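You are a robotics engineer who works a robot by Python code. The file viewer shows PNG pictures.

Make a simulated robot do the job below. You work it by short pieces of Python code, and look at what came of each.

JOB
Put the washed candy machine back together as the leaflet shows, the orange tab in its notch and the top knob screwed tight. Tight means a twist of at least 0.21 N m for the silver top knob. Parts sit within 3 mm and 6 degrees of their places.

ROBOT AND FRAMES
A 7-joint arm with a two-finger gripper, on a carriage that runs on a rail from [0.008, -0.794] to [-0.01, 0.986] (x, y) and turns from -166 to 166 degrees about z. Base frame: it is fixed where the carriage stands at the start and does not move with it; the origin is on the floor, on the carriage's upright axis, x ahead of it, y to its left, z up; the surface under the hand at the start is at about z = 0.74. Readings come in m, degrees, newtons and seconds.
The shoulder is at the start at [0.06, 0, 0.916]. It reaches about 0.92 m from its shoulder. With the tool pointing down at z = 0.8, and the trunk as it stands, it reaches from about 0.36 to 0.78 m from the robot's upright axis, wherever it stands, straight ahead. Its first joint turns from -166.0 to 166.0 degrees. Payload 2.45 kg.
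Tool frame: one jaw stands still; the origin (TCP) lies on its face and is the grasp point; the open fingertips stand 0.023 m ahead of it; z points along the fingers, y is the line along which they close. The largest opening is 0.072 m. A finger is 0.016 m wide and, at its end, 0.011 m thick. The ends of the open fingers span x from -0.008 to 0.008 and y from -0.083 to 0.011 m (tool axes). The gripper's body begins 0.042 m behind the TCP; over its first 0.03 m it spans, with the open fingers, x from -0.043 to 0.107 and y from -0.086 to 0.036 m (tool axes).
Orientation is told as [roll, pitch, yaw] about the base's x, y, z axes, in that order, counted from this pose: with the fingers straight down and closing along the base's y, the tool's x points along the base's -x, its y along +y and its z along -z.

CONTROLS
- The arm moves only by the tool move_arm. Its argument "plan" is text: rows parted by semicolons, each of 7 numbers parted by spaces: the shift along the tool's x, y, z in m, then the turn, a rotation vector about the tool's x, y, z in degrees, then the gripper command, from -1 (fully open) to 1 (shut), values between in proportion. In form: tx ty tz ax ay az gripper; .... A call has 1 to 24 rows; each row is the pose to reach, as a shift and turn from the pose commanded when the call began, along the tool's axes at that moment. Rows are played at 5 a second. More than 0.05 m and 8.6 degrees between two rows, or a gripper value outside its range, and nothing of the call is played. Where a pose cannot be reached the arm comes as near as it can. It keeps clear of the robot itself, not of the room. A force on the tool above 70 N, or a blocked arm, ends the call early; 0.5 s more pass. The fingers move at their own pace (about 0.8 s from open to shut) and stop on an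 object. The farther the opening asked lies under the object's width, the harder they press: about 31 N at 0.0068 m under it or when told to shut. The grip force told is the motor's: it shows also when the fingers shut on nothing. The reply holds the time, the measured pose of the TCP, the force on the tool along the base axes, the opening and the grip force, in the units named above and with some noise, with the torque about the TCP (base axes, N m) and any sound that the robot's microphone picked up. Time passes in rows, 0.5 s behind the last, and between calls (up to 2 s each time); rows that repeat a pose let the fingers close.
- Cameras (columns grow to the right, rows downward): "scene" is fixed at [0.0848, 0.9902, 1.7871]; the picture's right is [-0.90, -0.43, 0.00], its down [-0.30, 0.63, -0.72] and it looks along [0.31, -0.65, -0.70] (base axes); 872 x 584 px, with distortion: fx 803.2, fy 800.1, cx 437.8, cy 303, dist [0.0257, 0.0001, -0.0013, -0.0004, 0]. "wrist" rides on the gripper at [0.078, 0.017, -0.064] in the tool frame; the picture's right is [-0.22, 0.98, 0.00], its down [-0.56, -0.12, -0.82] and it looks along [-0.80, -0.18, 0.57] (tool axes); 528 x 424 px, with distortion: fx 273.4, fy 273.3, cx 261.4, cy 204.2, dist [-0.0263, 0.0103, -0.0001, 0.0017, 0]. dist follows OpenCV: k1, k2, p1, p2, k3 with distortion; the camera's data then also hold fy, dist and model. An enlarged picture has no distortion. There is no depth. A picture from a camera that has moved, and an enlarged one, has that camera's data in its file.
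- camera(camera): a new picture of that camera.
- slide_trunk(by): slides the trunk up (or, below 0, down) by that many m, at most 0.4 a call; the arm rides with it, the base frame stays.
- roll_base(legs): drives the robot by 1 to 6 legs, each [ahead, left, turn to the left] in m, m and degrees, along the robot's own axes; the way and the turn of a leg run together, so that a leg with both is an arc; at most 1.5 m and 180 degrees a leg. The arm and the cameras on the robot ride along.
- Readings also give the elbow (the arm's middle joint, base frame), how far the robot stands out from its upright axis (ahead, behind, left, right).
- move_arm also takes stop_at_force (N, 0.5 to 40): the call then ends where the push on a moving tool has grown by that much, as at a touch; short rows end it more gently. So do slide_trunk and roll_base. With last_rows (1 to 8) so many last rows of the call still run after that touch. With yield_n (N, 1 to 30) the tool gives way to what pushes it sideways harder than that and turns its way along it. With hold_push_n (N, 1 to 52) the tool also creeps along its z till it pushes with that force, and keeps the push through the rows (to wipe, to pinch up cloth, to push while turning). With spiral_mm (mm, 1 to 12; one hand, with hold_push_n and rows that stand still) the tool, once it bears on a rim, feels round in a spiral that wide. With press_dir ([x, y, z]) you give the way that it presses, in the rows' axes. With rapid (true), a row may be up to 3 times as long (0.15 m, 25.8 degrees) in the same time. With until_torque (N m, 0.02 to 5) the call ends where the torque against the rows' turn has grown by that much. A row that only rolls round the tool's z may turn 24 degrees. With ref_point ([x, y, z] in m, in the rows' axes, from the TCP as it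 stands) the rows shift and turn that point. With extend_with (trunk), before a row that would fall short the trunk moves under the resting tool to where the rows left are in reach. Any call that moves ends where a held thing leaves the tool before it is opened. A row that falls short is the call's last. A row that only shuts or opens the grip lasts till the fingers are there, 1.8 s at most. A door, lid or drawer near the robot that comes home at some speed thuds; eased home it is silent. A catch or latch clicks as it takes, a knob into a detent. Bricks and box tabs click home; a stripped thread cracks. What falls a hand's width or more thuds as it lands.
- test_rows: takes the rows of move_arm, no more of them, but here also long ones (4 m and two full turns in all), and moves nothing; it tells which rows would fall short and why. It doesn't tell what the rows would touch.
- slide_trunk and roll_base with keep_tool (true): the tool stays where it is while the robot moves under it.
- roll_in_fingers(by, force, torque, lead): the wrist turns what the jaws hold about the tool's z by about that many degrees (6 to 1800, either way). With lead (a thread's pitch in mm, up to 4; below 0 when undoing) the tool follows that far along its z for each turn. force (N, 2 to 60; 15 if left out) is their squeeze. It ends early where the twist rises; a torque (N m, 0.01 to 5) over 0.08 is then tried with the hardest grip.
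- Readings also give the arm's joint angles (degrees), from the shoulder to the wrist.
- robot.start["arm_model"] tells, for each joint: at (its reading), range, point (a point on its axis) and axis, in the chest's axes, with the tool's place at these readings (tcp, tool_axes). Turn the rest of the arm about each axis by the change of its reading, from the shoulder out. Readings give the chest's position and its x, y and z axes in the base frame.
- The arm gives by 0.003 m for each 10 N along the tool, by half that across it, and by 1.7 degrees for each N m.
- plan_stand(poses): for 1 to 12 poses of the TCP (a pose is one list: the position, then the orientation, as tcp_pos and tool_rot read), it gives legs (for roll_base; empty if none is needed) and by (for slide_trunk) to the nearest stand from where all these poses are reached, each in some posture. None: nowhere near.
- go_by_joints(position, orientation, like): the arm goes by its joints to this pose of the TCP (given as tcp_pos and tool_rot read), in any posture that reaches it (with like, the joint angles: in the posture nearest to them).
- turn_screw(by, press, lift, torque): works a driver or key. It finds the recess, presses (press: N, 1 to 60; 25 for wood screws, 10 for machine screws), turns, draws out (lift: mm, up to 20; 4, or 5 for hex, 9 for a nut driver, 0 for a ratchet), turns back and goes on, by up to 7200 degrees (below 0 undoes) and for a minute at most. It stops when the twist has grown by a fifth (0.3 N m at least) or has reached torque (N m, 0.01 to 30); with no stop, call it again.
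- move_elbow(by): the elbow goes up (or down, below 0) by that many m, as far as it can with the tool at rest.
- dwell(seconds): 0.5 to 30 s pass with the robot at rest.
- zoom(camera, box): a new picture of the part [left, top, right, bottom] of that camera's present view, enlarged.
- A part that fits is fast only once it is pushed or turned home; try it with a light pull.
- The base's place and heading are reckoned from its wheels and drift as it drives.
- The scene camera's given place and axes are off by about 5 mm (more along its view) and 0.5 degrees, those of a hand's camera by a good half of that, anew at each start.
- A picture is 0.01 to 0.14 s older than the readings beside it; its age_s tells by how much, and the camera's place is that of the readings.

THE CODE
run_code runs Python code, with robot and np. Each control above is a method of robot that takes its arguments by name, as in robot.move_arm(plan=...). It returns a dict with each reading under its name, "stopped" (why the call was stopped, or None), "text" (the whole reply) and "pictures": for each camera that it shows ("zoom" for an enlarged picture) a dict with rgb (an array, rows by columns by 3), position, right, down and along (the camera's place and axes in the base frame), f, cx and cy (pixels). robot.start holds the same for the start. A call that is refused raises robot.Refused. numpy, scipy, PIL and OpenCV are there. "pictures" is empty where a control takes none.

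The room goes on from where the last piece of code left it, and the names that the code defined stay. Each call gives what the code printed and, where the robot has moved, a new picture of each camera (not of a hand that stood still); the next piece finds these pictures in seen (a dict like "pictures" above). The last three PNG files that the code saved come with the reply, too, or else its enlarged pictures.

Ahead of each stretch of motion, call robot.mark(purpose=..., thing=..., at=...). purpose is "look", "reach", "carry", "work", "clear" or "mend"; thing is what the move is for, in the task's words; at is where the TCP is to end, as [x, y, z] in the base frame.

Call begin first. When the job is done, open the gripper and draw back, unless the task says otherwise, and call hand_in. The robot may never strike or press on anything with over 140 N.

Request:
begin()

```text
The code runs in /workdir/runs/start0.
time: 0.0
tcp_pos: [0.4431, -0.1106, 1.1244]
tool_rot: [0.1, 0.0, 0.0]
wrist_force: [0.0, 0.2, 0.0]
wrist_torque: [0.0, -0.02, -0.03]
width: 0.0722
gripper_force: 0.0
joint angles: [20.1, 4.7, 4.3, 94.0, -30.1, 97.5, -45.5]
elbow: [0.1267, -0.0198, 1.3181]
trunk travel left (down, up): [-0.399, 0.191]
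robot x, y, heading: [0.0003, 0.0017, -0.1]
stands out: [0.507, 0.228, 1.198, 1.005]
chest position: [-0.001, -0.0003, 0.9159]
chest axes: [[1.0, 0.0, 0.0], [0.0, 1.0, 0.0], [0.0, 0.0, 1.0]]
at 0 s; pictures: scene, wrist
```

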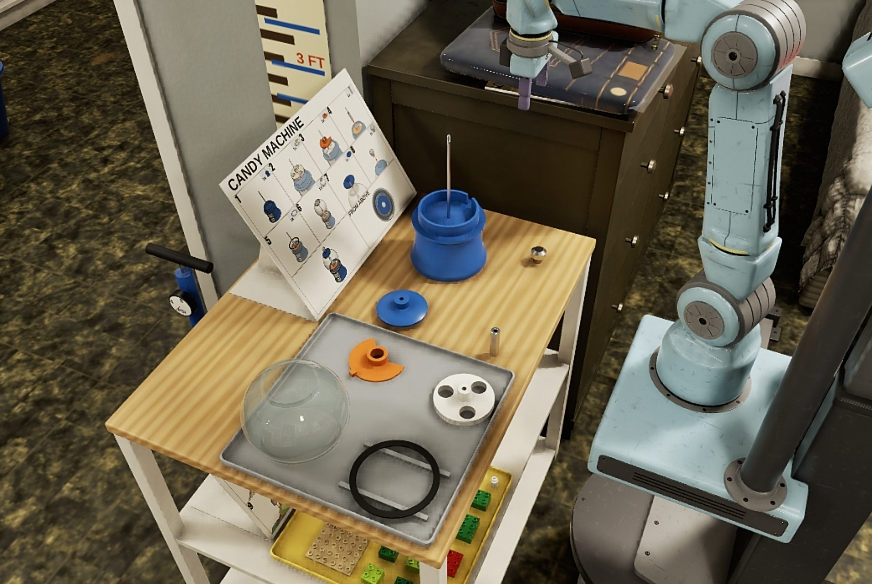

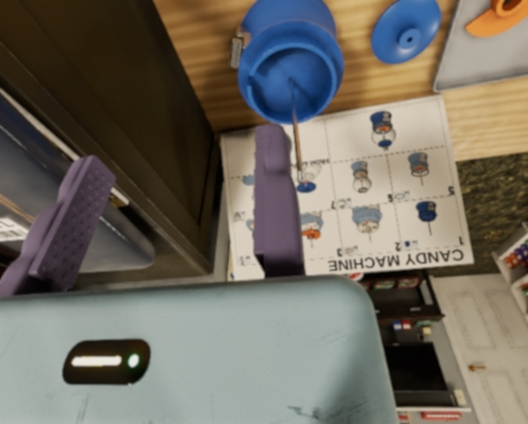

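```python
from PIL import Image
import cv2, json
print(robot.start.keys())
for k,v in robot.start.items():
    if k not in('pictures','text'): print(k,v)
for c,p in robot.start['pictures'].items():
    print(c,{k:v for k,v in p.items() if k!='rgb'})
def Z(cam,box,name=None):
    r=robot.zoom(camera=cam,box=box)
    p=r['pictures']['zoom']
    if name: Image.fromarray(p['rgb']).save(name)
    return p
a=Z('scene',[210,60,430,330],'a.png')
print(a['rgb'].shape,{k:v for k,v in a.items() if k!='rgb'})
b=Z('wrist',[215,90,485,290],'b.png')
```

```text
dict_keys(['stopped', 'text', 'time', 'tcp_pos', 'tool_rot', 'wrist_force', 'wrist_torque', 'width', 'gripper_force', 'joint angles', 'elbow', 'trunk travel left (down, up)', 'robot x, y, heading', 'stands out', 'chest position', 'chest axes', 'pictures', 'arm_model'])
stopped None
time 0.0
tcp_pos [0.4431, -0.1106, 1.1244]
tool_rot [0.1, 0.0, 0.0]
wrist_force [0.0, 0.2, 0.0]
wrist_torque [0.0, -0.02, -0.03]
width 0.0722
gripper_force 0.0
joint angles [20.1, 4.7, 4.3, 94.0, -30.1, 97.5, -45.5]
elbow [0.1267, -0.0198, 1.3181]
trunk travel left (down, up) [-0.399, 0.191]
robot x, y, heading [0.0003, 0.0017, -0.1]
stands out [0.507, 0.228, 1.198, 1.005]
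chest position [-0.001, -0.0003, 0.9159]
chest axes [[1.0, 0.0, 0.0], [0.0, 1.0, 0.0], [0.0, 0.0, 1.0]]
arm_model {'at': [20.09, 4.73, 4.27, 94.02, -30.06, 97.53, -45.48], 'range': [[-164.0, 164.0], [-84.0, 118.0], [-147.0, 147.0], [2.0, 147.0], [-164.0, 164.0], [-164.0, 164.0], [-172.0, 172.0]], 'point': [[0.06, 0.0, -0.1684], [0.06, 0.0, 0.0], [0.0694, -0.0034, 0.1213], [0.1281, -0.0219, 0.4014], [0.2323, -0.0516, 0.4234], [0.4419, -0.1108, 0.39], [0.442, -0.1108, 0.32]], 'axis': [[0.0, 0.0, -1.0], [0.3436, 0.9391, 0.0], [0.0774, -0.0283, 0.9966], [0.2729, 0.962, 0.0061], [0.9511, -0.2688, -0.1518], [0.6176, 0.6071, -0.5], [0.0002, 0.0001, -1.0]], 'slides': [False, False, False, False, False, False, False], 'tcp': [0.442, -0.1108, 0.2084], 'tool_axes': [[-1.0, 0.0002, -0.0002], [0.0002, 1.0, 0.0001], [0.0002, 0.0001, -1.0]]}
scene {'position': array([0.0848, 0.9902, 1.7871]), 'right': array([-0.9035, -0.4285,  0.    ]), 'down': array([-0.2995,  0.6315, -0.7152]), 'along': array([ 0.3065, -0.6462, -0.6989]), 'f': 803.2, 'cx': 437.8, 'cy': 303.0, 'fy': 800.1, 'dist': array([ 0.0257,  0.0001, -0.0013, -0.0004,  0.    ]), 'model': 'radial', 'age_s': 0.108}
wrist {'position': array([ 0.363 , -0.0939,  1.1892]), 'right': array([2.173e-01, 9.761e-01, 6.000e-04]), 'down': array([ 0.5602, -0.1252,  0.8188]), 'along': array([ 0.7993, -0.1776, -0.5741]), 'f': 273.4, 'cx': 261.4, 'cy': 204.2, 'fy': 273.3, 'dist': array([-0.0263,  0.0103, -0.0001,  0.0017,  0.    ]), 'model': 'radial', 'age_s': 0.028}
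(583, 872, 3) {'position': array([0.0848, 0.9902, 1.7871]), 'right': array([-0.9035, -0.4285,  0.    ]), 'down': array([-0.2995,  0.6315, -0.7152]), 'along': array([ 0.3065, -0.6462, -0.6989]), 'f': 1734.4, 'cx': 689.6, 'cy': 524.8, 'age_s': 0.108}
at 0 s; pictures: a.png, b.png
```

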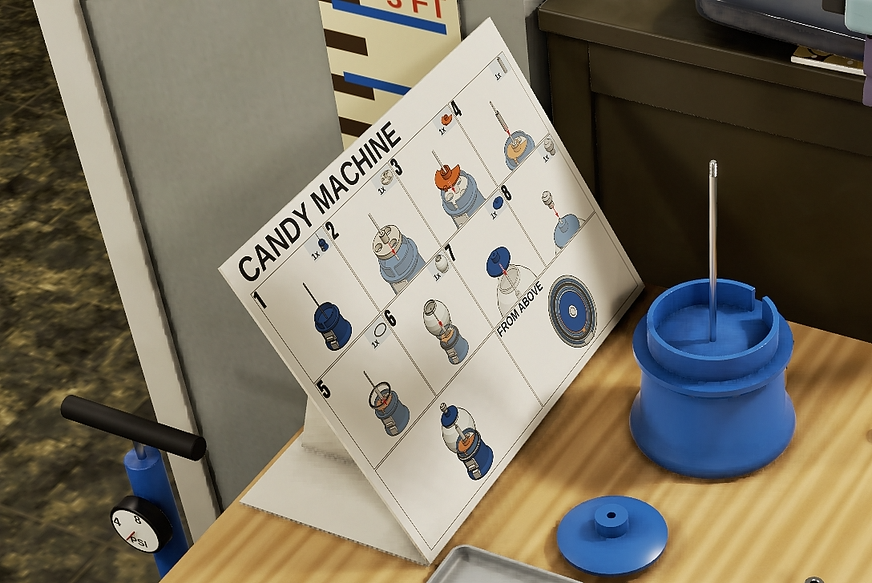

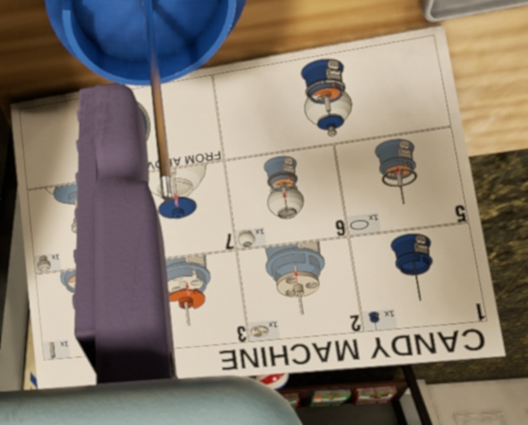

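```python
def ray(p,u,v):
    f=p['f'];fy=p.get('fy',f)
    if 'dist' in p:
        K=np.array([[f,0,p['cx']],[0,fy,p['cy']],[0,0,1.]])
        x,y=cv2.undistortPoints(np.array([[[u,v]]],float),K,np.array(p['dist'],float))[0,0]
    else: x,y=(u-p['cx'])/f,(v-p['cy'])/fy
    d=np.array(p['along'])+x*np.array(p['right'])+y*np.array(p['down'])
    return np.array(p['position']),d/np.linalg.norm(d)
def atz(p,u,v,z):
    o,d=ray(p,u,v); return o+d*(z-o[2])/d[2]
def proj(p,X):
    X=np.atleast_2d(np.array(X,float))-np.array(p['position'])
    x=X@np.array(p['right']);y=X@np.array(p['down']);z=X@np.array(p['along'])
    x=x/z;y=y/z
    if 'dist' in p:
        k1,k2,p1,p2,k3=p['dist'];r2=x*x+y*y
        s=1+k1*r2+k2*r2**2+k3*r2**3
        x,y=x*s+2*p1*x*y+p2*(r2+2*x*x), y*s+p1*(r2+2*y*y)+2*p2*x*y
    return np.stack([p['f']*x+p['cx'],p.get('fy',p['f'])*y+p['cy']],1)
S0=robot.start['pictures']['scene'];W0=robot.start['pictures']['wrist']
# leaflet corners in a
cs=[(219,268),(490,17),(645,288),(431,563)]
dirs=[ray(a,*c) for c in cs]
P=np.array([o+d for o,d in dirs])
print(proj(S0,P))
Wd,Hd=2400,1800
dst=np.float32([[0,0],[Wd,0],[Wd,Hd],[0,Hd]])
Hs=cv2.getPerspectiveTransform(dst,np.float32(proj(S0,P)))
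def panel(x0,y0,x1,y1):
    c=cv2.perspectiveTransform(np.float32([[[x0,y0],[x1,y0],[x1,y1],[x0,y1]]]),Hs)[0]
    box=[int(c[:,0].min()),int(c[:,1].min()),int(c[:,0].max()+1),int(c[:,1].max()+1)]
    z=Z('scene',box)
    H=cv2.getPerspectiveTransform(np.float32(proj(z,P)),dst)
    return cv2.warpPerspective(z['rgb'],H,(Wd,Hd),flags=cv2.INTER_CUBIC)[y0:y1,x0:x1]
r1=np.hstack([panel(i*600,200,i*600+600,760) for i in range(4)])
r2=np.hstack([panel(i*600,700,i*600+600,1260) for i in range(4)])
r3=np.hstack([panel(300,1200,900,1800),panel(1500,1200,2100,1800)])
Image.fromarray(np.vstack([r1[:,:1200],r1[:,1200:]])).save('a.png');Image.fromarray(np.vstack([r2[:,:1200],r2[:,1200:]])).save('b.png');Image.fromarray(r3).save('c.png')
```

```text
[[219.16077885 184.05621174]
 [345.00402602  67.82747858]
 [417.10171785 193.62843187]
 [317.9436537  320.5951845 ]]
at 0 s; pictures: a.png, b.png, c.png
```

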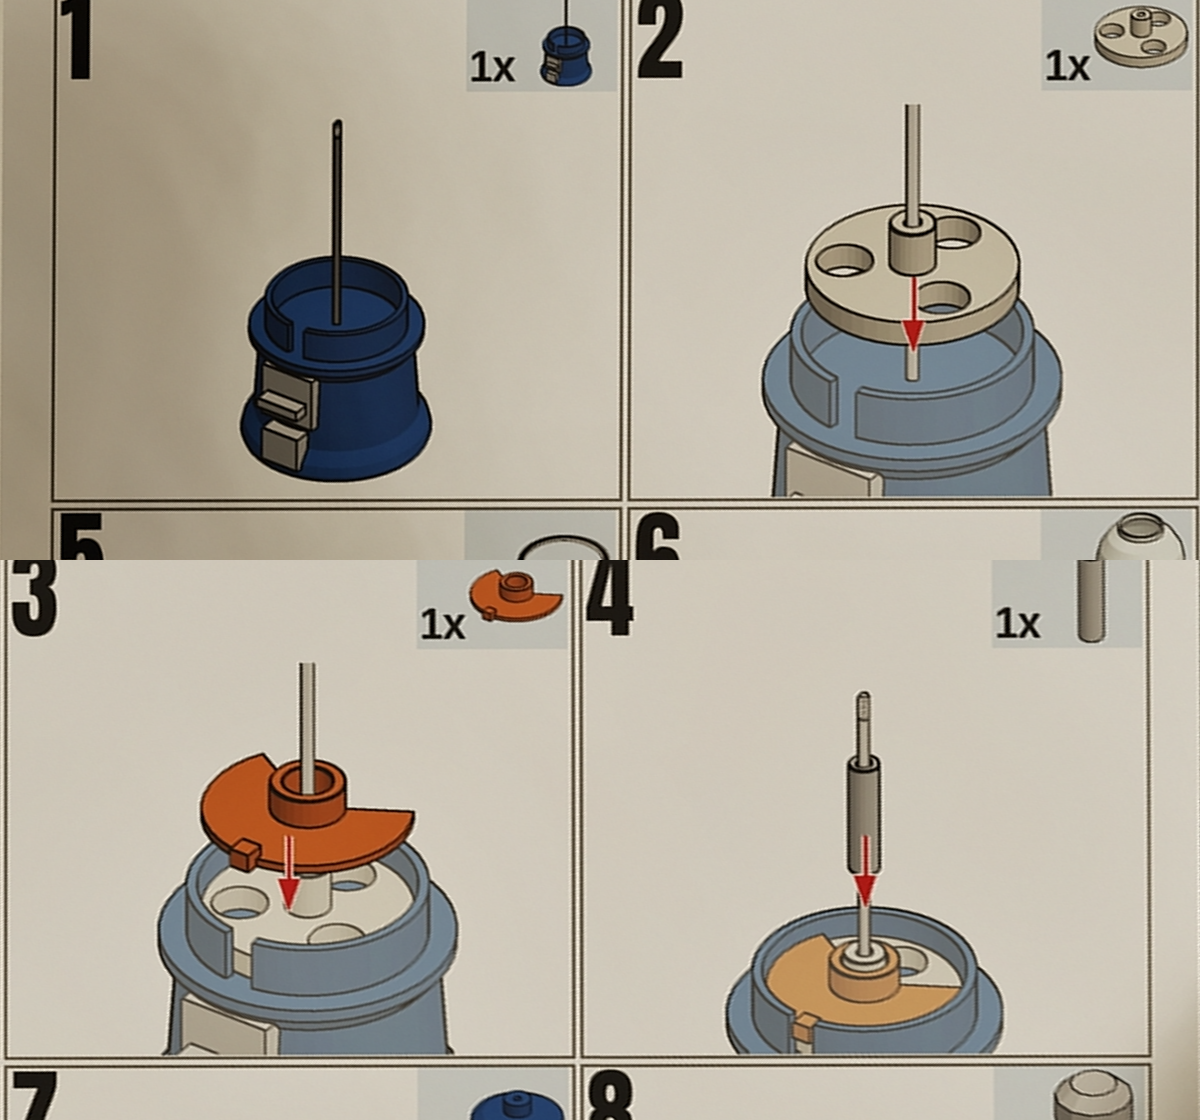

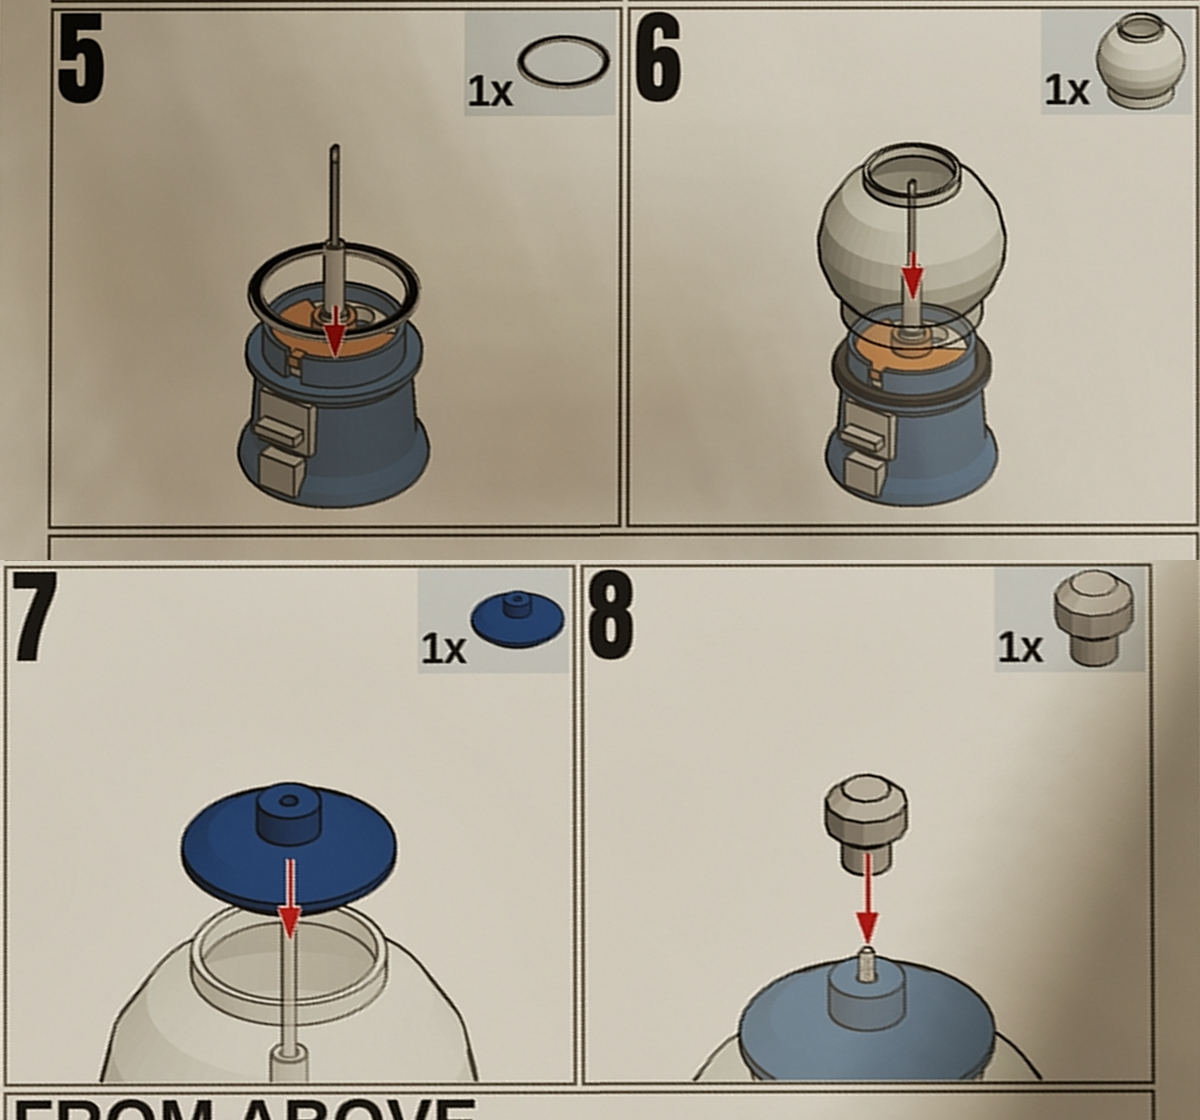

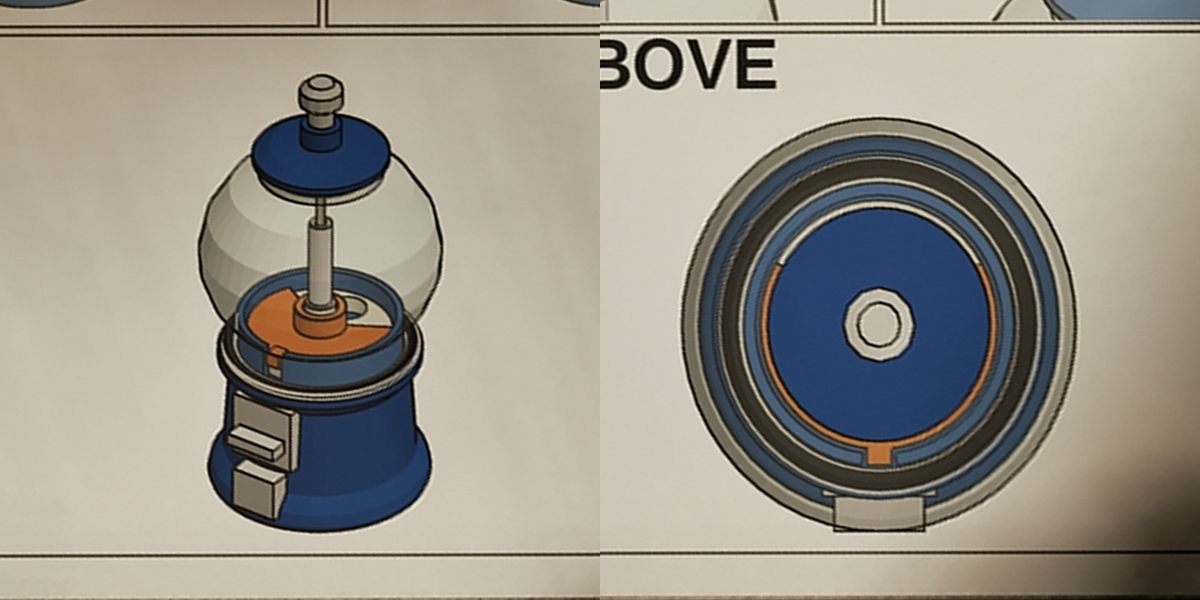

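```python
zb=Z('scene',[335,130,565,284],'a.png')
zg=Z('scene',[210,350,385,467],'b.png')
zr=Z('scene',[320,425,470,525],'c.png')
```

```text
at 0 s; pictures: a.png, b.png, c.png
```

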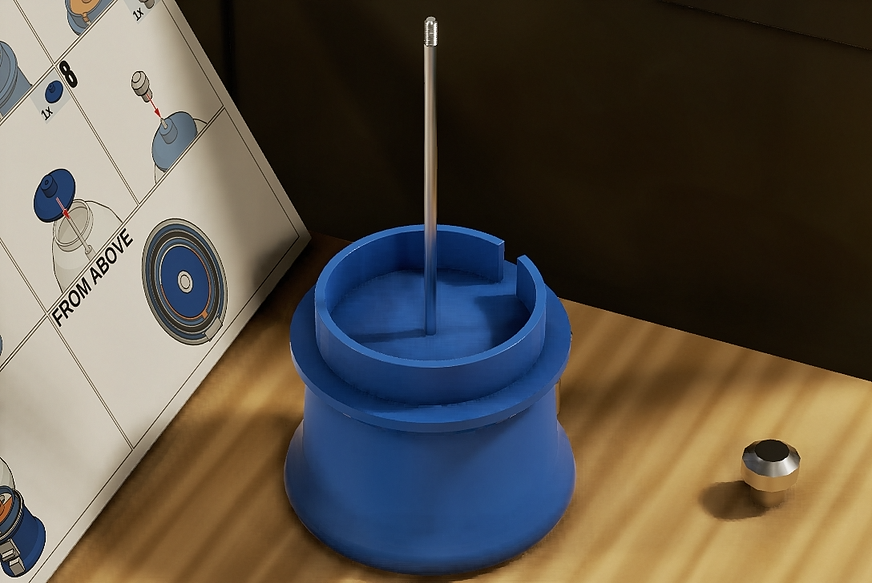

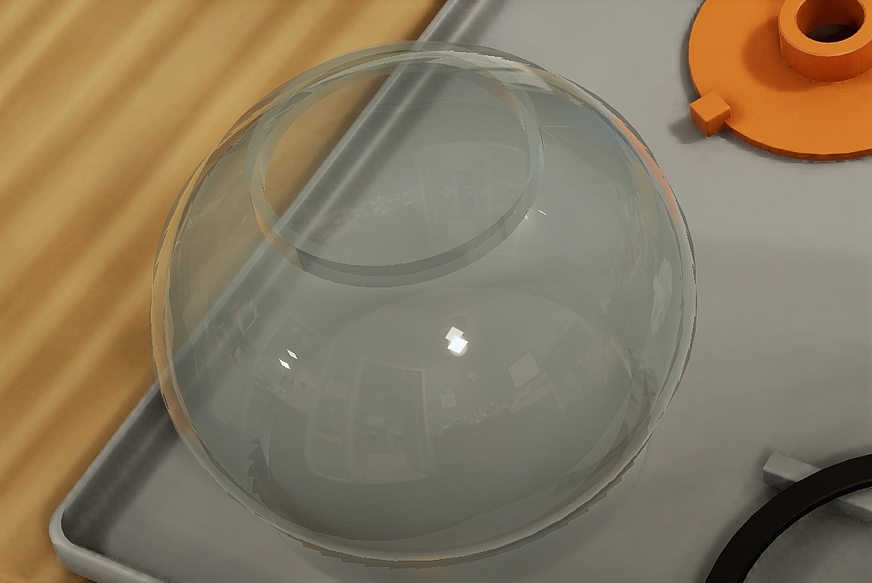

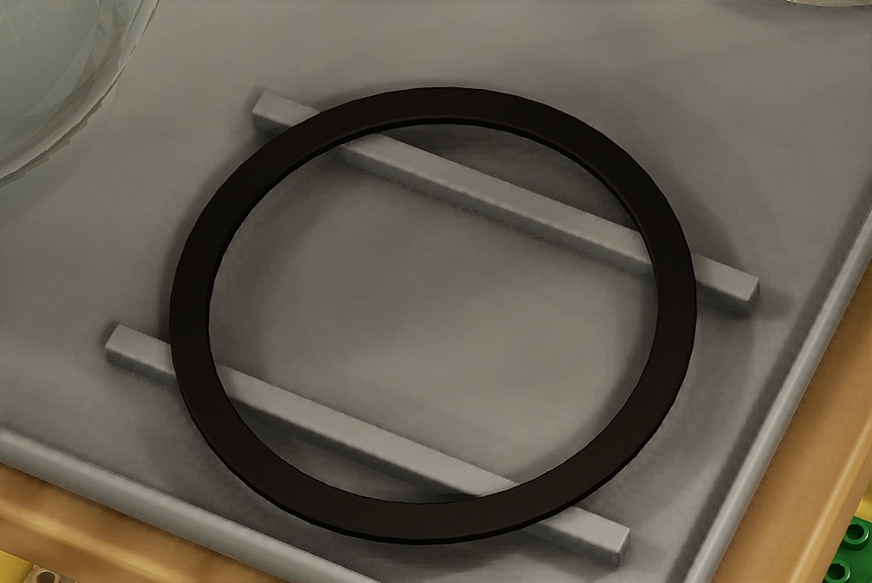

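```python
zw=Z('scene',[390,320,555,430],'a.png')
zo=Z('scene',[315,285,465,385],'b.png')
zk=Z('scene',[490,220,580,280],'c.png')
```

```text
at 0 s; pictures: a.png, b.png, c.png
```

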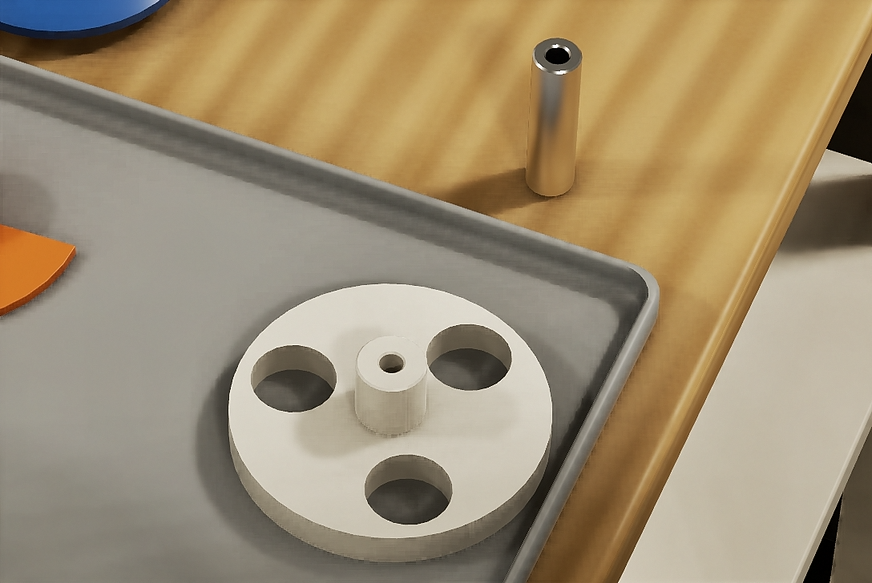

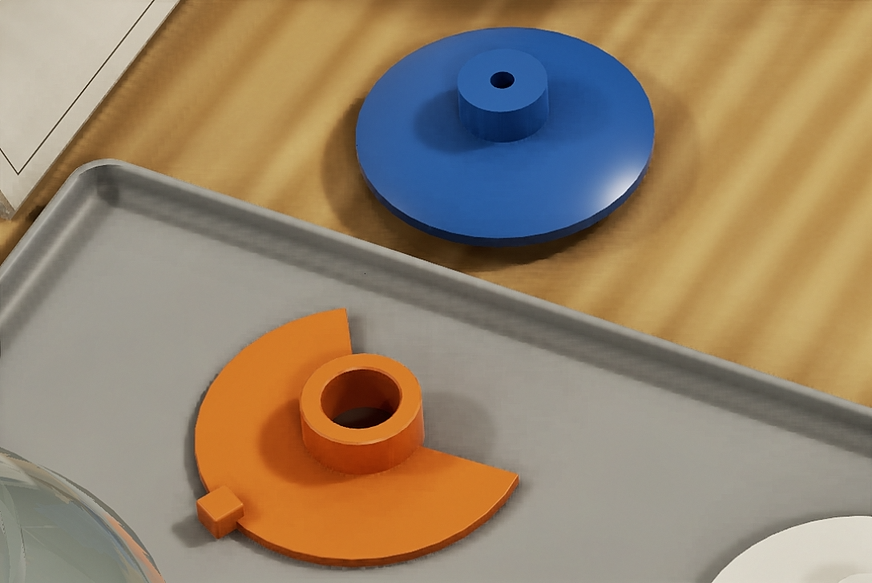

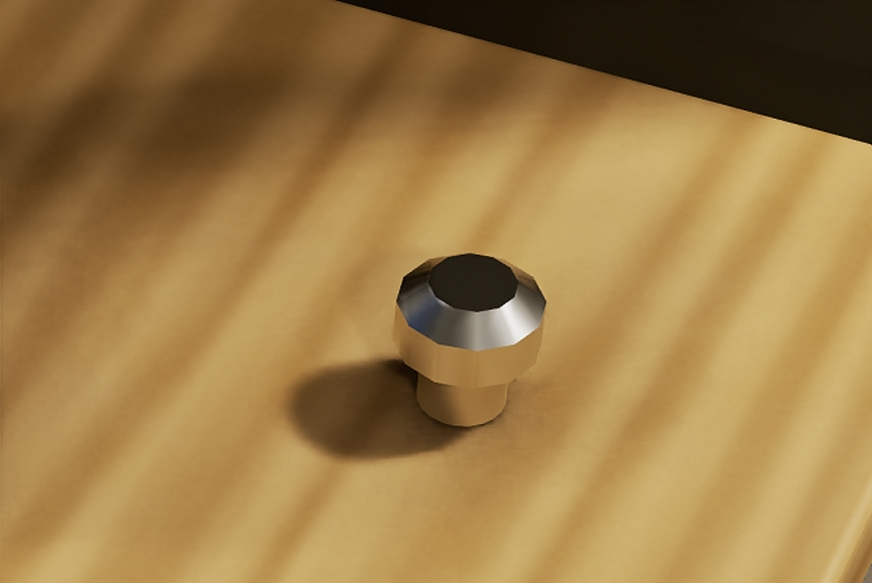

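```python
zh=Z('scene',[450,0,630,120],'a.png')
wb=Z('wrist',[200,0,450,200],'b.png')
wf=Z('wrist',[0,80,320,330],'c.png')
def tri(*obs):
    A=np.zeros((3,3));b=np.zeros(3);rs=[]
    for p,u,v in obs:
        o,d=ray(p,u,v);M=np.eye(3)-np.outer(d,d);A+=M;b+=M@o;rs.append((o,M))
    X=np.linalg.solve(A,b)
    return X,[round(float(np.linalg.norm(M@(X-o))),4) for o,M in rs]
np.set_printoptions(precision=4,suppress=True,linewidth=150)
for n,p,u,v in [('wheel',zw,390,435),('sleeve',zw,550,178),('orange',zo,362,440),('lid',zo,505,160),('knob',zk,461,398),('ring',zr,432,340),('globe',zg,440,410),('base',zb,430,480)]:
    print(n,atz(p,u,v,0.74))
for c in [(105,424),(440,566),(596,239),(228,293),(318,320),(417,194)]: print(c,atz(S0,*c,0.74))
```

```text
wheel [0.4042 0.2163 0.74  ]
sleeve [0.4004 0.0947 0.74  ]
orange [0.5774 0.1967 0.74  ]
lid [0.5929 0.073  0.74  ]
knob [ 0.4174 -0.1697  0.74  ]
ring [0.4353 0.4047 0.74  ]
globe [0.618  0.3859 0.74  ]
base [ 0.5813 -0.1058  0.74  ]
(105, 424) [0.9075 0.5043 0.74  ]
(440, 566) [0.3155 0.4966 0.74  ]
(596, 239) [ 0.3339 -0.2839  0.74  ]
(228, 293) [0.9129 0.1672 0.74  ]
(318, 320) [0.7223 0.156  0.74  ]
(417, 194) [ 0.7299 -0.2649  0.74  ]
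at 0 s; pictures: a.png, b.png, c.png
```

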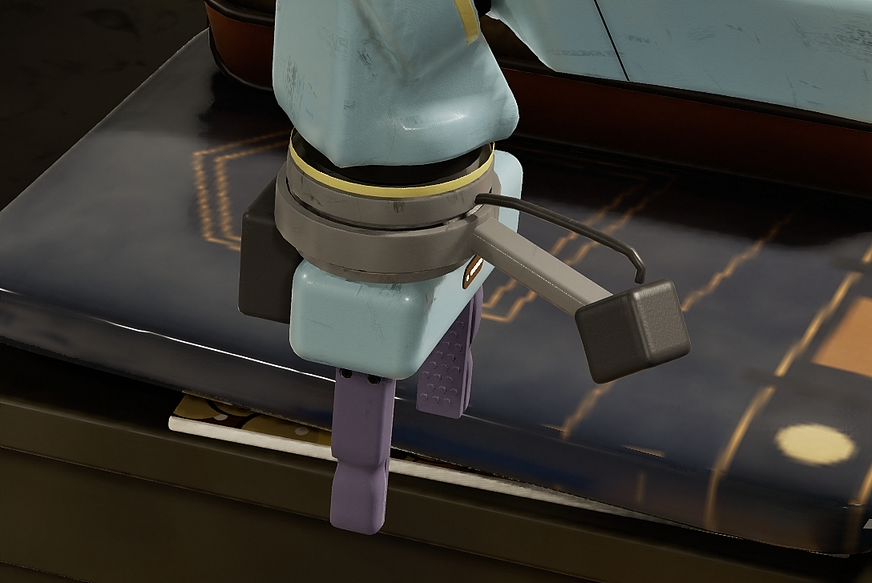

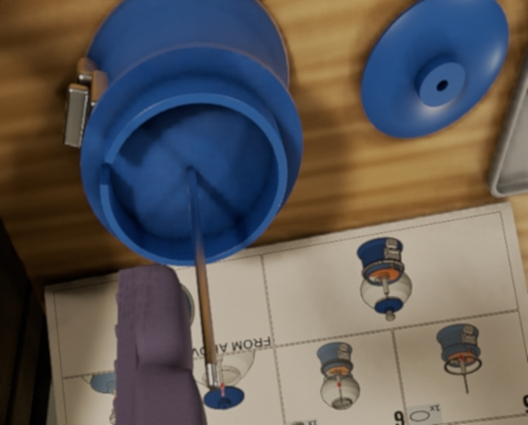

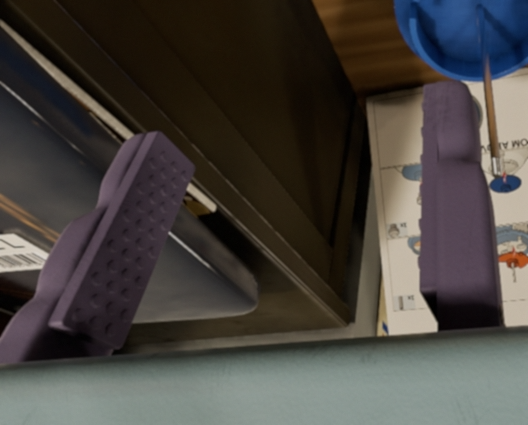

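```python
print('rod top',tri((zb,431,18),(wb,213,386)))
print('rod bot',tri((zb,431,332),(wb,192,171)))
print('lid hole',tri((zo,502,80),(wb,442,86)))
print('leaflet corner',tri((a,645,288),(wb,45,286)),tri((a,431,563),(wb,512,203)))
zt=Z('scene',[410,120,490,174],'a.png')
wt=Z('wrist',[260,140,350,212],'b.png')
zc=Z('scene',[375,180,525,290],'c.png')
```

```text
rod top (array([ 0.5795, -0.102 ,  1.0185]), [0.0049, 0.0049])
rod bot (array([ 0.5753, -0.0994,  0.8413]), [0.0043, 0.0043])
lid hole (array([0.5897, 0.0738, 0.7748]), [0.003, 0.003])
leaflet corner (array([ 0.7254, -0.2624,  0.7396]), [0.0045, 0.0045]) (array([0.7159, 0.1638, 0.7474]), [0.001, 0.001])
at 0 s; pictures: a.png, b.png, c.png
```

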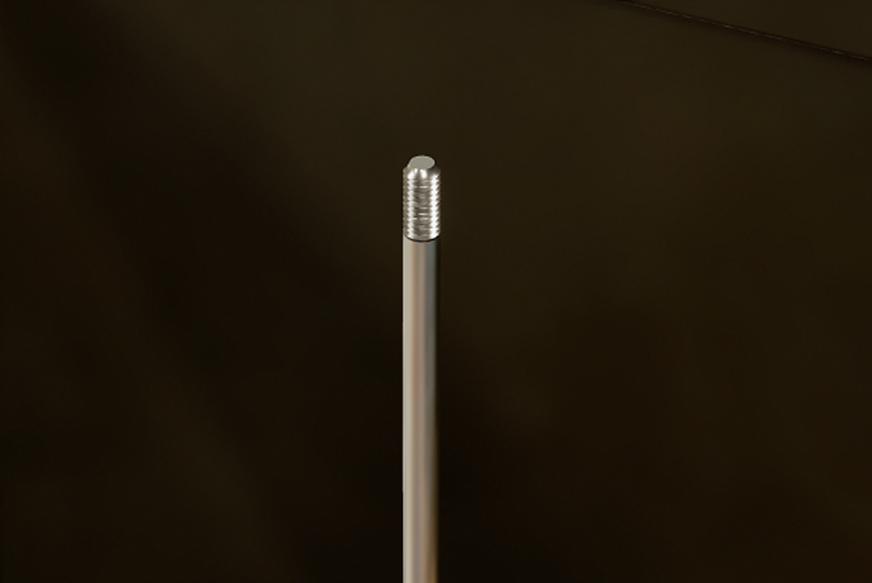

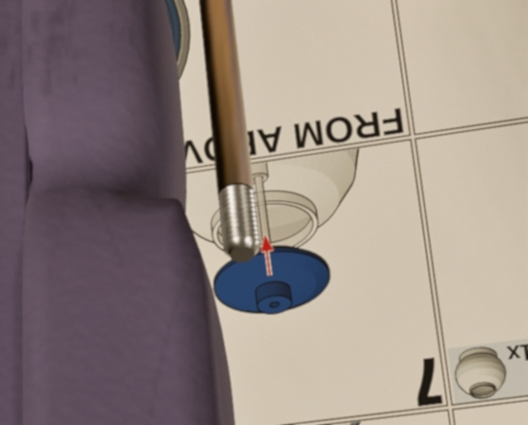

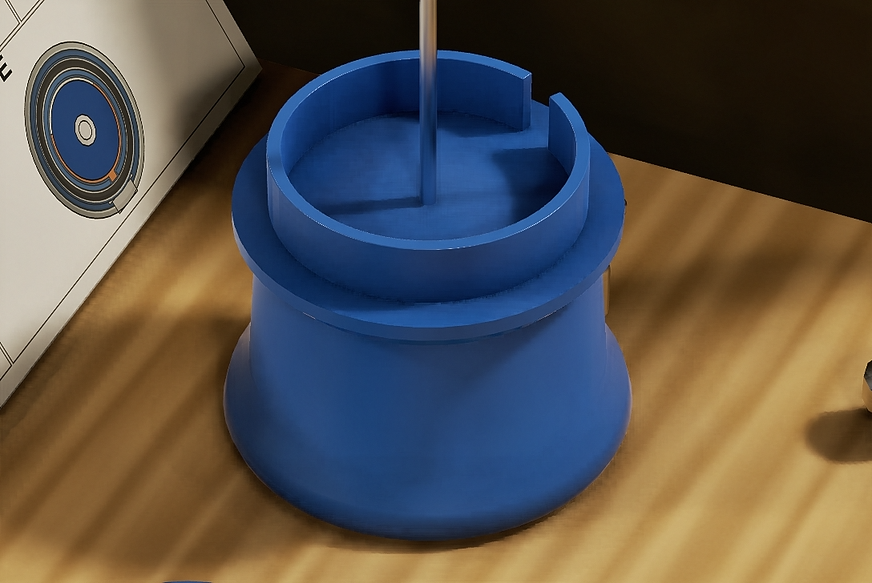

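```python
from scipy.optimize import least_squares
from scipy.spatial.transform import Rotation as Ro
from scipy.ndimage import map_coordinates, gaussian_filter
def circ(c,r,t): return np.stack([c[0]+r*np.cos(t),c[1]+r*np.sin(t),np.full_like(t,c[2])],1)
def edgepts(p,uv,nrm,w=4,sig=1.0,thr=2.0):
    im=p.get('_g')
    if im is None: im=p['_g']=gaussian_filter(p['rgb'].astype(np.float32),(sig,sig,0))
    s=np.arange(-w,w+.01,.25);out=[];idx=[]
    H,W=im.shape[:2]
    for i,(q,n) in enumerate(zip(uv,nrm)):
        pts=q+s[:,None]*n
        if pts[:,0].min()<1 or pts[:,1].min()<1 or pts[:,0].max()>W-2 or pts[:,1].max()>H-2: continue
        pr=np.stack([map_coordinates(im[...,k],[pts[:,1],pts[:,0]],order=1) for k in range(3)],1)
        g=np.linalg.norm(gaussian_filter(np.gradient(pr,axis=0),(2,0)),axis=1)*4
        j=g.argmax()
        if j<2 or j>len(s)-3 or g[j]<thr: continue
        dj=0.5*(g[j-1]-g[j+1])/(g[j-1]-2*g[j]+g[j+1]-1e-9)
        out.append(q+(s[j]+dj*.25)*n);idx.append(i)
    return np.array(out),idx
def circ_edges(p,c,r,arcs=((0,360),),w=4,step=4,thr=2.):
    t=np.radians(np.concatenate([np.arange(a0,a1,step) for a0,a1 in arcs]).astype(float))
    uv=proj(p,circ(c,r,t));tg=proj(p,circ(c,r,t+1e-3))-uv;tg/=np.linalg.norm(tg,axis=1)[:,None]
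    return edgepts(p,uv,np.stack([tg[:,1],-tg[:,0]],1),w,thr=thr)[0]
def atzs(p,uv,z): return np.array([atz(p,u,v,z) for u,v in uv])
def cfit(X):
    A=np.c_[2*X[:,:2],np.ones(len(X))];s=np.linalg.lstsq(A,(X[:,:2]**2).sum(1),rcond=None)[0]
    x0=[s[0],s[1],np.sqrt(s[2]+s[0]**2+s[1]**2)]
    r=least_squares(lambda x:np.hypot(X[:,0]-x[0],X[:,1]-x[1])-x[2],x0,loss='cauchy',f_scale=2e-4)
    return r.x,np.median(abs(r.fun))
def fitcirc(p,seed,z,arcs=((0,360),),w=3):
    x,_=cfit(atzs(p,seed,z))
    for ww in (w+1,w):
        e=circ_edges(p,[x[0],x[1],z],x[2],arcs,ww);x,res=cfit(atzs(p,e,z))
    return np.array([x[0],x[1],z]),x[2],e,res
def onaxis(p,c,r,xy):
    # slide the circle along the view ray till it is nearest the vertical axis at xy
    o=np.array(p['position']);d=c-o;s=((np.array(xy[:2])-o[:2])@d[:2])/(d[:2]@d[:2]);return o+s*d,r*s
def zat(p,u,v,xy,r,far=False):
    o,d=ray(p,u,v);m=o[:2]-np.array(xy[:2]);A=d[:2]@d[:2];B=m@d[:2];C=m@m-r*r
    D=max(B*B-A*C,0);t=(-B+(1 if far else -1)*np.sqrt(D))/A;return (o+t*d)[2]
def draw(p,circs=(),pts=(),lines=(),name='a.png',sc=1):
    im=cv2.resize(p['rgb'],None,fx=sc,fy=sc,interpolation=cv2.INTER_CUBIC).copy()
    T=lambda uv:np.round(((np.array(uv)+.5)*sc-.5)*16).astype(np.int32)
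    for c,r in circs:
        for q in T(proj(p,circ(c,r,np.radians(np.arange(0,360,4.))))): cv2.circle(im,tuple(int(k) for k in q),12,(0,255,0),-1,cv2.LINE_AA,4)
    for q in pts: cv2.circle(im,tuple(int(k) for k in T(q)),20,(255,0,0),-1,cv2.LINE_AA,4)
    for L in lines: cv2.polylines(im,[T(proj(p,L))],False,(255,255,0),1,cv2.LINE_AA,4)
    if name: Image.fromarray(im).save(name)
    return im
zT=0.745
c,r,e,res=fitcirc(zw,[(229,410),(552,410),(392,283),(390,538)],zT+0.014);print('wheel top',c,r,res);cw=c
print(' wheel bottom z',zat(zw,390,562,c,r))
c2,r2,e,res=fitcirc(zw,[(356,364),(427,364),(392,336),(391,392)],zT+0.035);c2,r2=onaxis(zw,c2,r2,c);print(' hub',c2,r2,res)
c3,r3,e,res=fitcirc(zw,[(379,363),(405,363),(392,353),(392,373)],c2[2]);print(' hole',c3,r3,res)
c,r,e,res=fitcirc(zw,[(533,55),(582,55),(558,38),(557,73)],zT+0.06);print('sleeve top',c,r,res,'bottom',zat(zw,550,196,c,r))
c3,r3,e,res=fitcirc(zw,[(544,55),(571,55),(558,46),(557,65)],c[2],w=2);print(' hole',c3,r3,res)
c,r,e,res=fitcirc(zo,[(300,398),(422,398),(361,353),(361,444)],zT+0.02);print('orange hub',c,r,res,'plate top',zat(zo,362,474,c,r));co=c
c3,r3,e,res=fitcirc(zo,[(321,398),(401,398),(361,368),(361,429)],c[2]);print(' hole',c3,r3,res)
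zp=zat(zo,362,474,c,r)
for q in [(346,309),(518,474),(196,440),(360,560)]:
    X=atz(zo,*q,zp)-c;print('  plate',np.hypot(*X[:2]),np.degrees(np.arctan2(X[1],X[0])))
print('  plate bottom',zat(zo,360,567,c,0.049))
for q in [(197,501),(224,485),(243,503),(216,520)]:
    X=atz(zo,*q,zp+0.006)-c;print('  tab',X,np.hypot(*X[:2]),np.degrees(np.arctan2(X[1],X[0])))
c,r,e,res=fitcirc(zo,[(458,80),(547,80),(502,48),(502,112)],zT+0.03);print('lid hub',c,r,res,'hub bottom',zat(zo,504,142,c,r))
c3,r3,e,res=fitcirc(zo,[(490,80),(514,80),(502,71),(502,89)],c[2]);print(' hole',c3,r3,res)
c2,r2,e,res=fitcirc(zo,[(356,132),(654,128),(503,27),(506,238)],zT+0.01);c2,r2=onaxis(zo,c2,r2,c);print(' rim',c2,r2,res,zat(zo,506,246,c2,r2))
c,r,e,res=fitcirc(zr,[(169,330),(696,300),(440,87),(420,541)],zT+0.013,arcs=((200,390),));print('ring outer',c,r,res,'bottom',zat(zr,420,546,c,r))
c,r,e,res=fitcirc(zr,[(207,325),(659,300),(440,117),(420,503)],zT+0.013,arcs=((20,210),));print('ring inner',c,r,res,'bottom',zat(zr,440,125,c,r,True))
c,r,e,res=fitcirc(zc,[(266,150),(590,150),(430,50),(428,249)],0.87);print('collar outer',c,r,res,'bottom',zat(zc,428,302,c,r));cb=c
c3,r3,e,res=fitcirc(zc,[(280,150),(577,150),(430,57),(428,240)],0.87);print('collar inner',c3,r3,res,'floor',zat(zc,400,113,c3,r3,True))
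c2,r2,e,res=fitcirc(zc,[(232,205),(625,205),(428,328)],0.84,arcs=((0,220),));c2,r2=onaxis(zc,c2,r2,c);print(' flange',c2,r2,res)
print('rod top',zat(zt,422,162,c,0),'thread end',zat(zt,422,241,c,0.003),'rod bottom',zat(zc,428,206,c,0.003))
for q in [(531,72),(524,78),(560,93),(550,97)]:
    X=atz(zc,*q,0.87)-c;print('  notch',X,np.hypot(*X[:2]),np.degrees(np.arctan2(X[1],X[0])))
c,r,e,res=fitcirc(zk,[(429,282),(518,282),(473,253),(473,311)],zT+0.03);print('knob top',c,r,res)
x,_=cfit(atzs(zk,[(397,301),(547,302),(474,351),(437,345),(511,345)],zT+0.025));c2,r2=onaxis(zk,np.array([x[0],x[1],zT+0.025]),x[2],c);print(c2,r2,zat(zk,470,387,c2,r2),zat(zk,462,427,c2,0.0085))
x,_=cfit(atzs(zg,[(250,175),(542,140),(380,267),(420,42),(300,250),(490,225)],0.89));print('globe neck',x)
```

```text
wheel top [0.4029 0.2203 0.759 ] 0.0501879567131138 0.00011832622866294468
 wheel bottom z 0.7468833039468739
 hub [0.4029 0.2203 0.7801] 0.010886042384850275 0.00017583476667570094
 hole [0.4031 0.2203 0.7801] 0.0037408277969948655 1.783378886837045e-05
sleeve top [0.3991 0.1    0.805 ] 0.007401404350238454 5.1758369636533894e-05 bottom 0.7452649339304855
 hole [0.399  0.1007 0.805 ] 0.0037148030725479386 5.315378312450471e-05
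orange hub [0.574  0.2015 0.765 ] 0.017980350283470472 6.16749609296946e-05 plate top 0.7518546655676654
 hole [0.574  0.2015 0.765 ] 0.011740013145791891 3.620005688633691e-05
  plate 0.048966346030335395 -55.706442989311604
  plate 0.04997241610991758 -175.69077883822882
  plate 0.0491672439085787 30.809024112760255
  plate 0.050846020976708796 117.66158787138207
  plate bottom 0.7465436293394279
  tab [ 0.0271  0.05   -0.0071] 0.05686824621245023 61.55964868127938
  tab [ 0.023   0.0413 -0.0071] 0.04729636885341615 60.83874839621937
  tab [ 0.0146  0.045  -0.0071] 0.047274654170521346 71.95764639324328
  tab [ 0.0185  0.0539 -0.0071] 0.05702571355269492 71.06694292464795
lid hub [0.593  0.0726 0.775 ] 0.014065669050036278 4.8008457433383264e-05 hub bottom 0.7615651463316466
 hole [0.5931 0.0726 0.775 ] 0.003727665805563861 1.4631957444226308e-05
 rim [0.5929 0.0725 0.7531] 0.04718296077712749 0.00012988593079202304 0.7491949377108922
ring outer [0.4342 0.4047 0.758 ] 0.0678807089024628 5.08334145222708e-05 bottom 0.7537618659905359
ring inner [0.4342 0.4052 0.758 ] 0.05782745296257602 6.373912874856058e-05 bottom 0.7551579286073042
collar outer [ 0.5781 -0.0963  0.87  ] 0.05707467515340759 0.00021199545392501518 bottom 0.8465288049205348
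collar inner [ 0.5781 -0.0962  0.87  ] 0.052015988159456024 0.0001883260175489232 floor 0.8460596804554708
 flange [ 0.5783 -0.0962  0.8459] 0.06970716092271963 8.171536911209809e-05
rod top 1.0269490832411408 thread end 1.0140505989720072 rod bottom 0.8458811613518796
  notch [-0.0151 -0.0555 -0.    ] 0.05750712084647593 -105.21491210113436
  notch [-0.0143 -0.0511  0.    ] 0.053095215236307156 -105.59185061708062
  notch [-0.0295 -0.0485  0.    ] 0.05677510446133265 -121.29314857266459
  notch [-0.0272 -0.0448  0.    ] 0.052436324647166056 -121.26046309479378
knob top [ 0.4163 -0.165   0.775 ] 0.008842339720092853 6.741483377812295e-05
[ 0.4161 -0.165   0.7698] 0.015012730803206595 0.7602903226428532 0.7438631619768337
globe neck [0.6038 0.3992 0.0428]
at 0 s; pictures: none, as the robot has not moved
```

```python
R0=np.diag([-1.,1,-1])
def Rof(rpy): return Ro.from_euler('xyz',rpy,degrees=True).as_matrix()@R0
def rpyof(R): return Ro.from_matrix(R@R0.T).as_euler('xyz',degrees=True)
st=robot.start
p0=np.array(st['tcp_pos']);Rs=Rof(st['tool_rot'])
def box(x,y,z):
    L=[]
    for zz in z: L.append([[x[0],y[0],zz],[x[1],y[0],zz],[x[1],y[1],zz],[x[0],y[1],zz],[x[0],y[0],zz]])
    for xx in x:
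        for yy in y: L.append([[xx,yy,z[0]],[xx,yy,z[1]]])
    return [np.array(l) for l in L]
zh2=Z('scene',[490,15,600,115])
Ls=box((-.008,.008),(0,.011),(-.042,.023))+box((-.008,.008),(-.083,-.072),(-.042,.023))+box((-.043,.107),(-.086,.036),(-.072,-.042))
draw(zh2,lines=[p0+l@Rs.T for l in Ls],pts=proj(zh2,W0['position']),name='a.png',sc=2)
draw(wf,lines=[p0+l@Rs.T for l in Ls[:12]],name='b.png',sc=2);
r=robot.camera(camera='wrist');print(r.keys());print(r['text'])
for i in range(4):
    r=robot.camera(camera='wrist');print({k:v for k,v in r['pictures']['wrist'].items() if k in('position','right','along')})
```

```text
dict_keys(['stopped', 'text', 'taken', 'pictures'])
taken
{'position': array([ 0.363 , -0.0939,  1.1892]), 'right': array([0.2173, 0.9761, 0.0006]), 'along': array([ 0.7993, -0.1776, -0.5741])}
{'position': array([ 0.363 , -0.0939,  1.1892]), 'right': array([0.2173, 0.9761, 0.0006]), 'along': array([ 0.7993, -0.1776, -0.5741])}
{'position': array([ 0.363 , -0.0939,  1.1892]), 'right': array([0.2173, 0.9761, 0.0006]), 'along': array([ 0.7993, -0.1776, -0.5741])}
{'position': array([ 0.363 , -0.0939,  1.1892]), 'right': array([0.2173, 0.9761, 0.0006]), 'along': array([ 0.7993, -0.1776, -0.5741])}
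at 0 s; pictures: a.png, b.png
```

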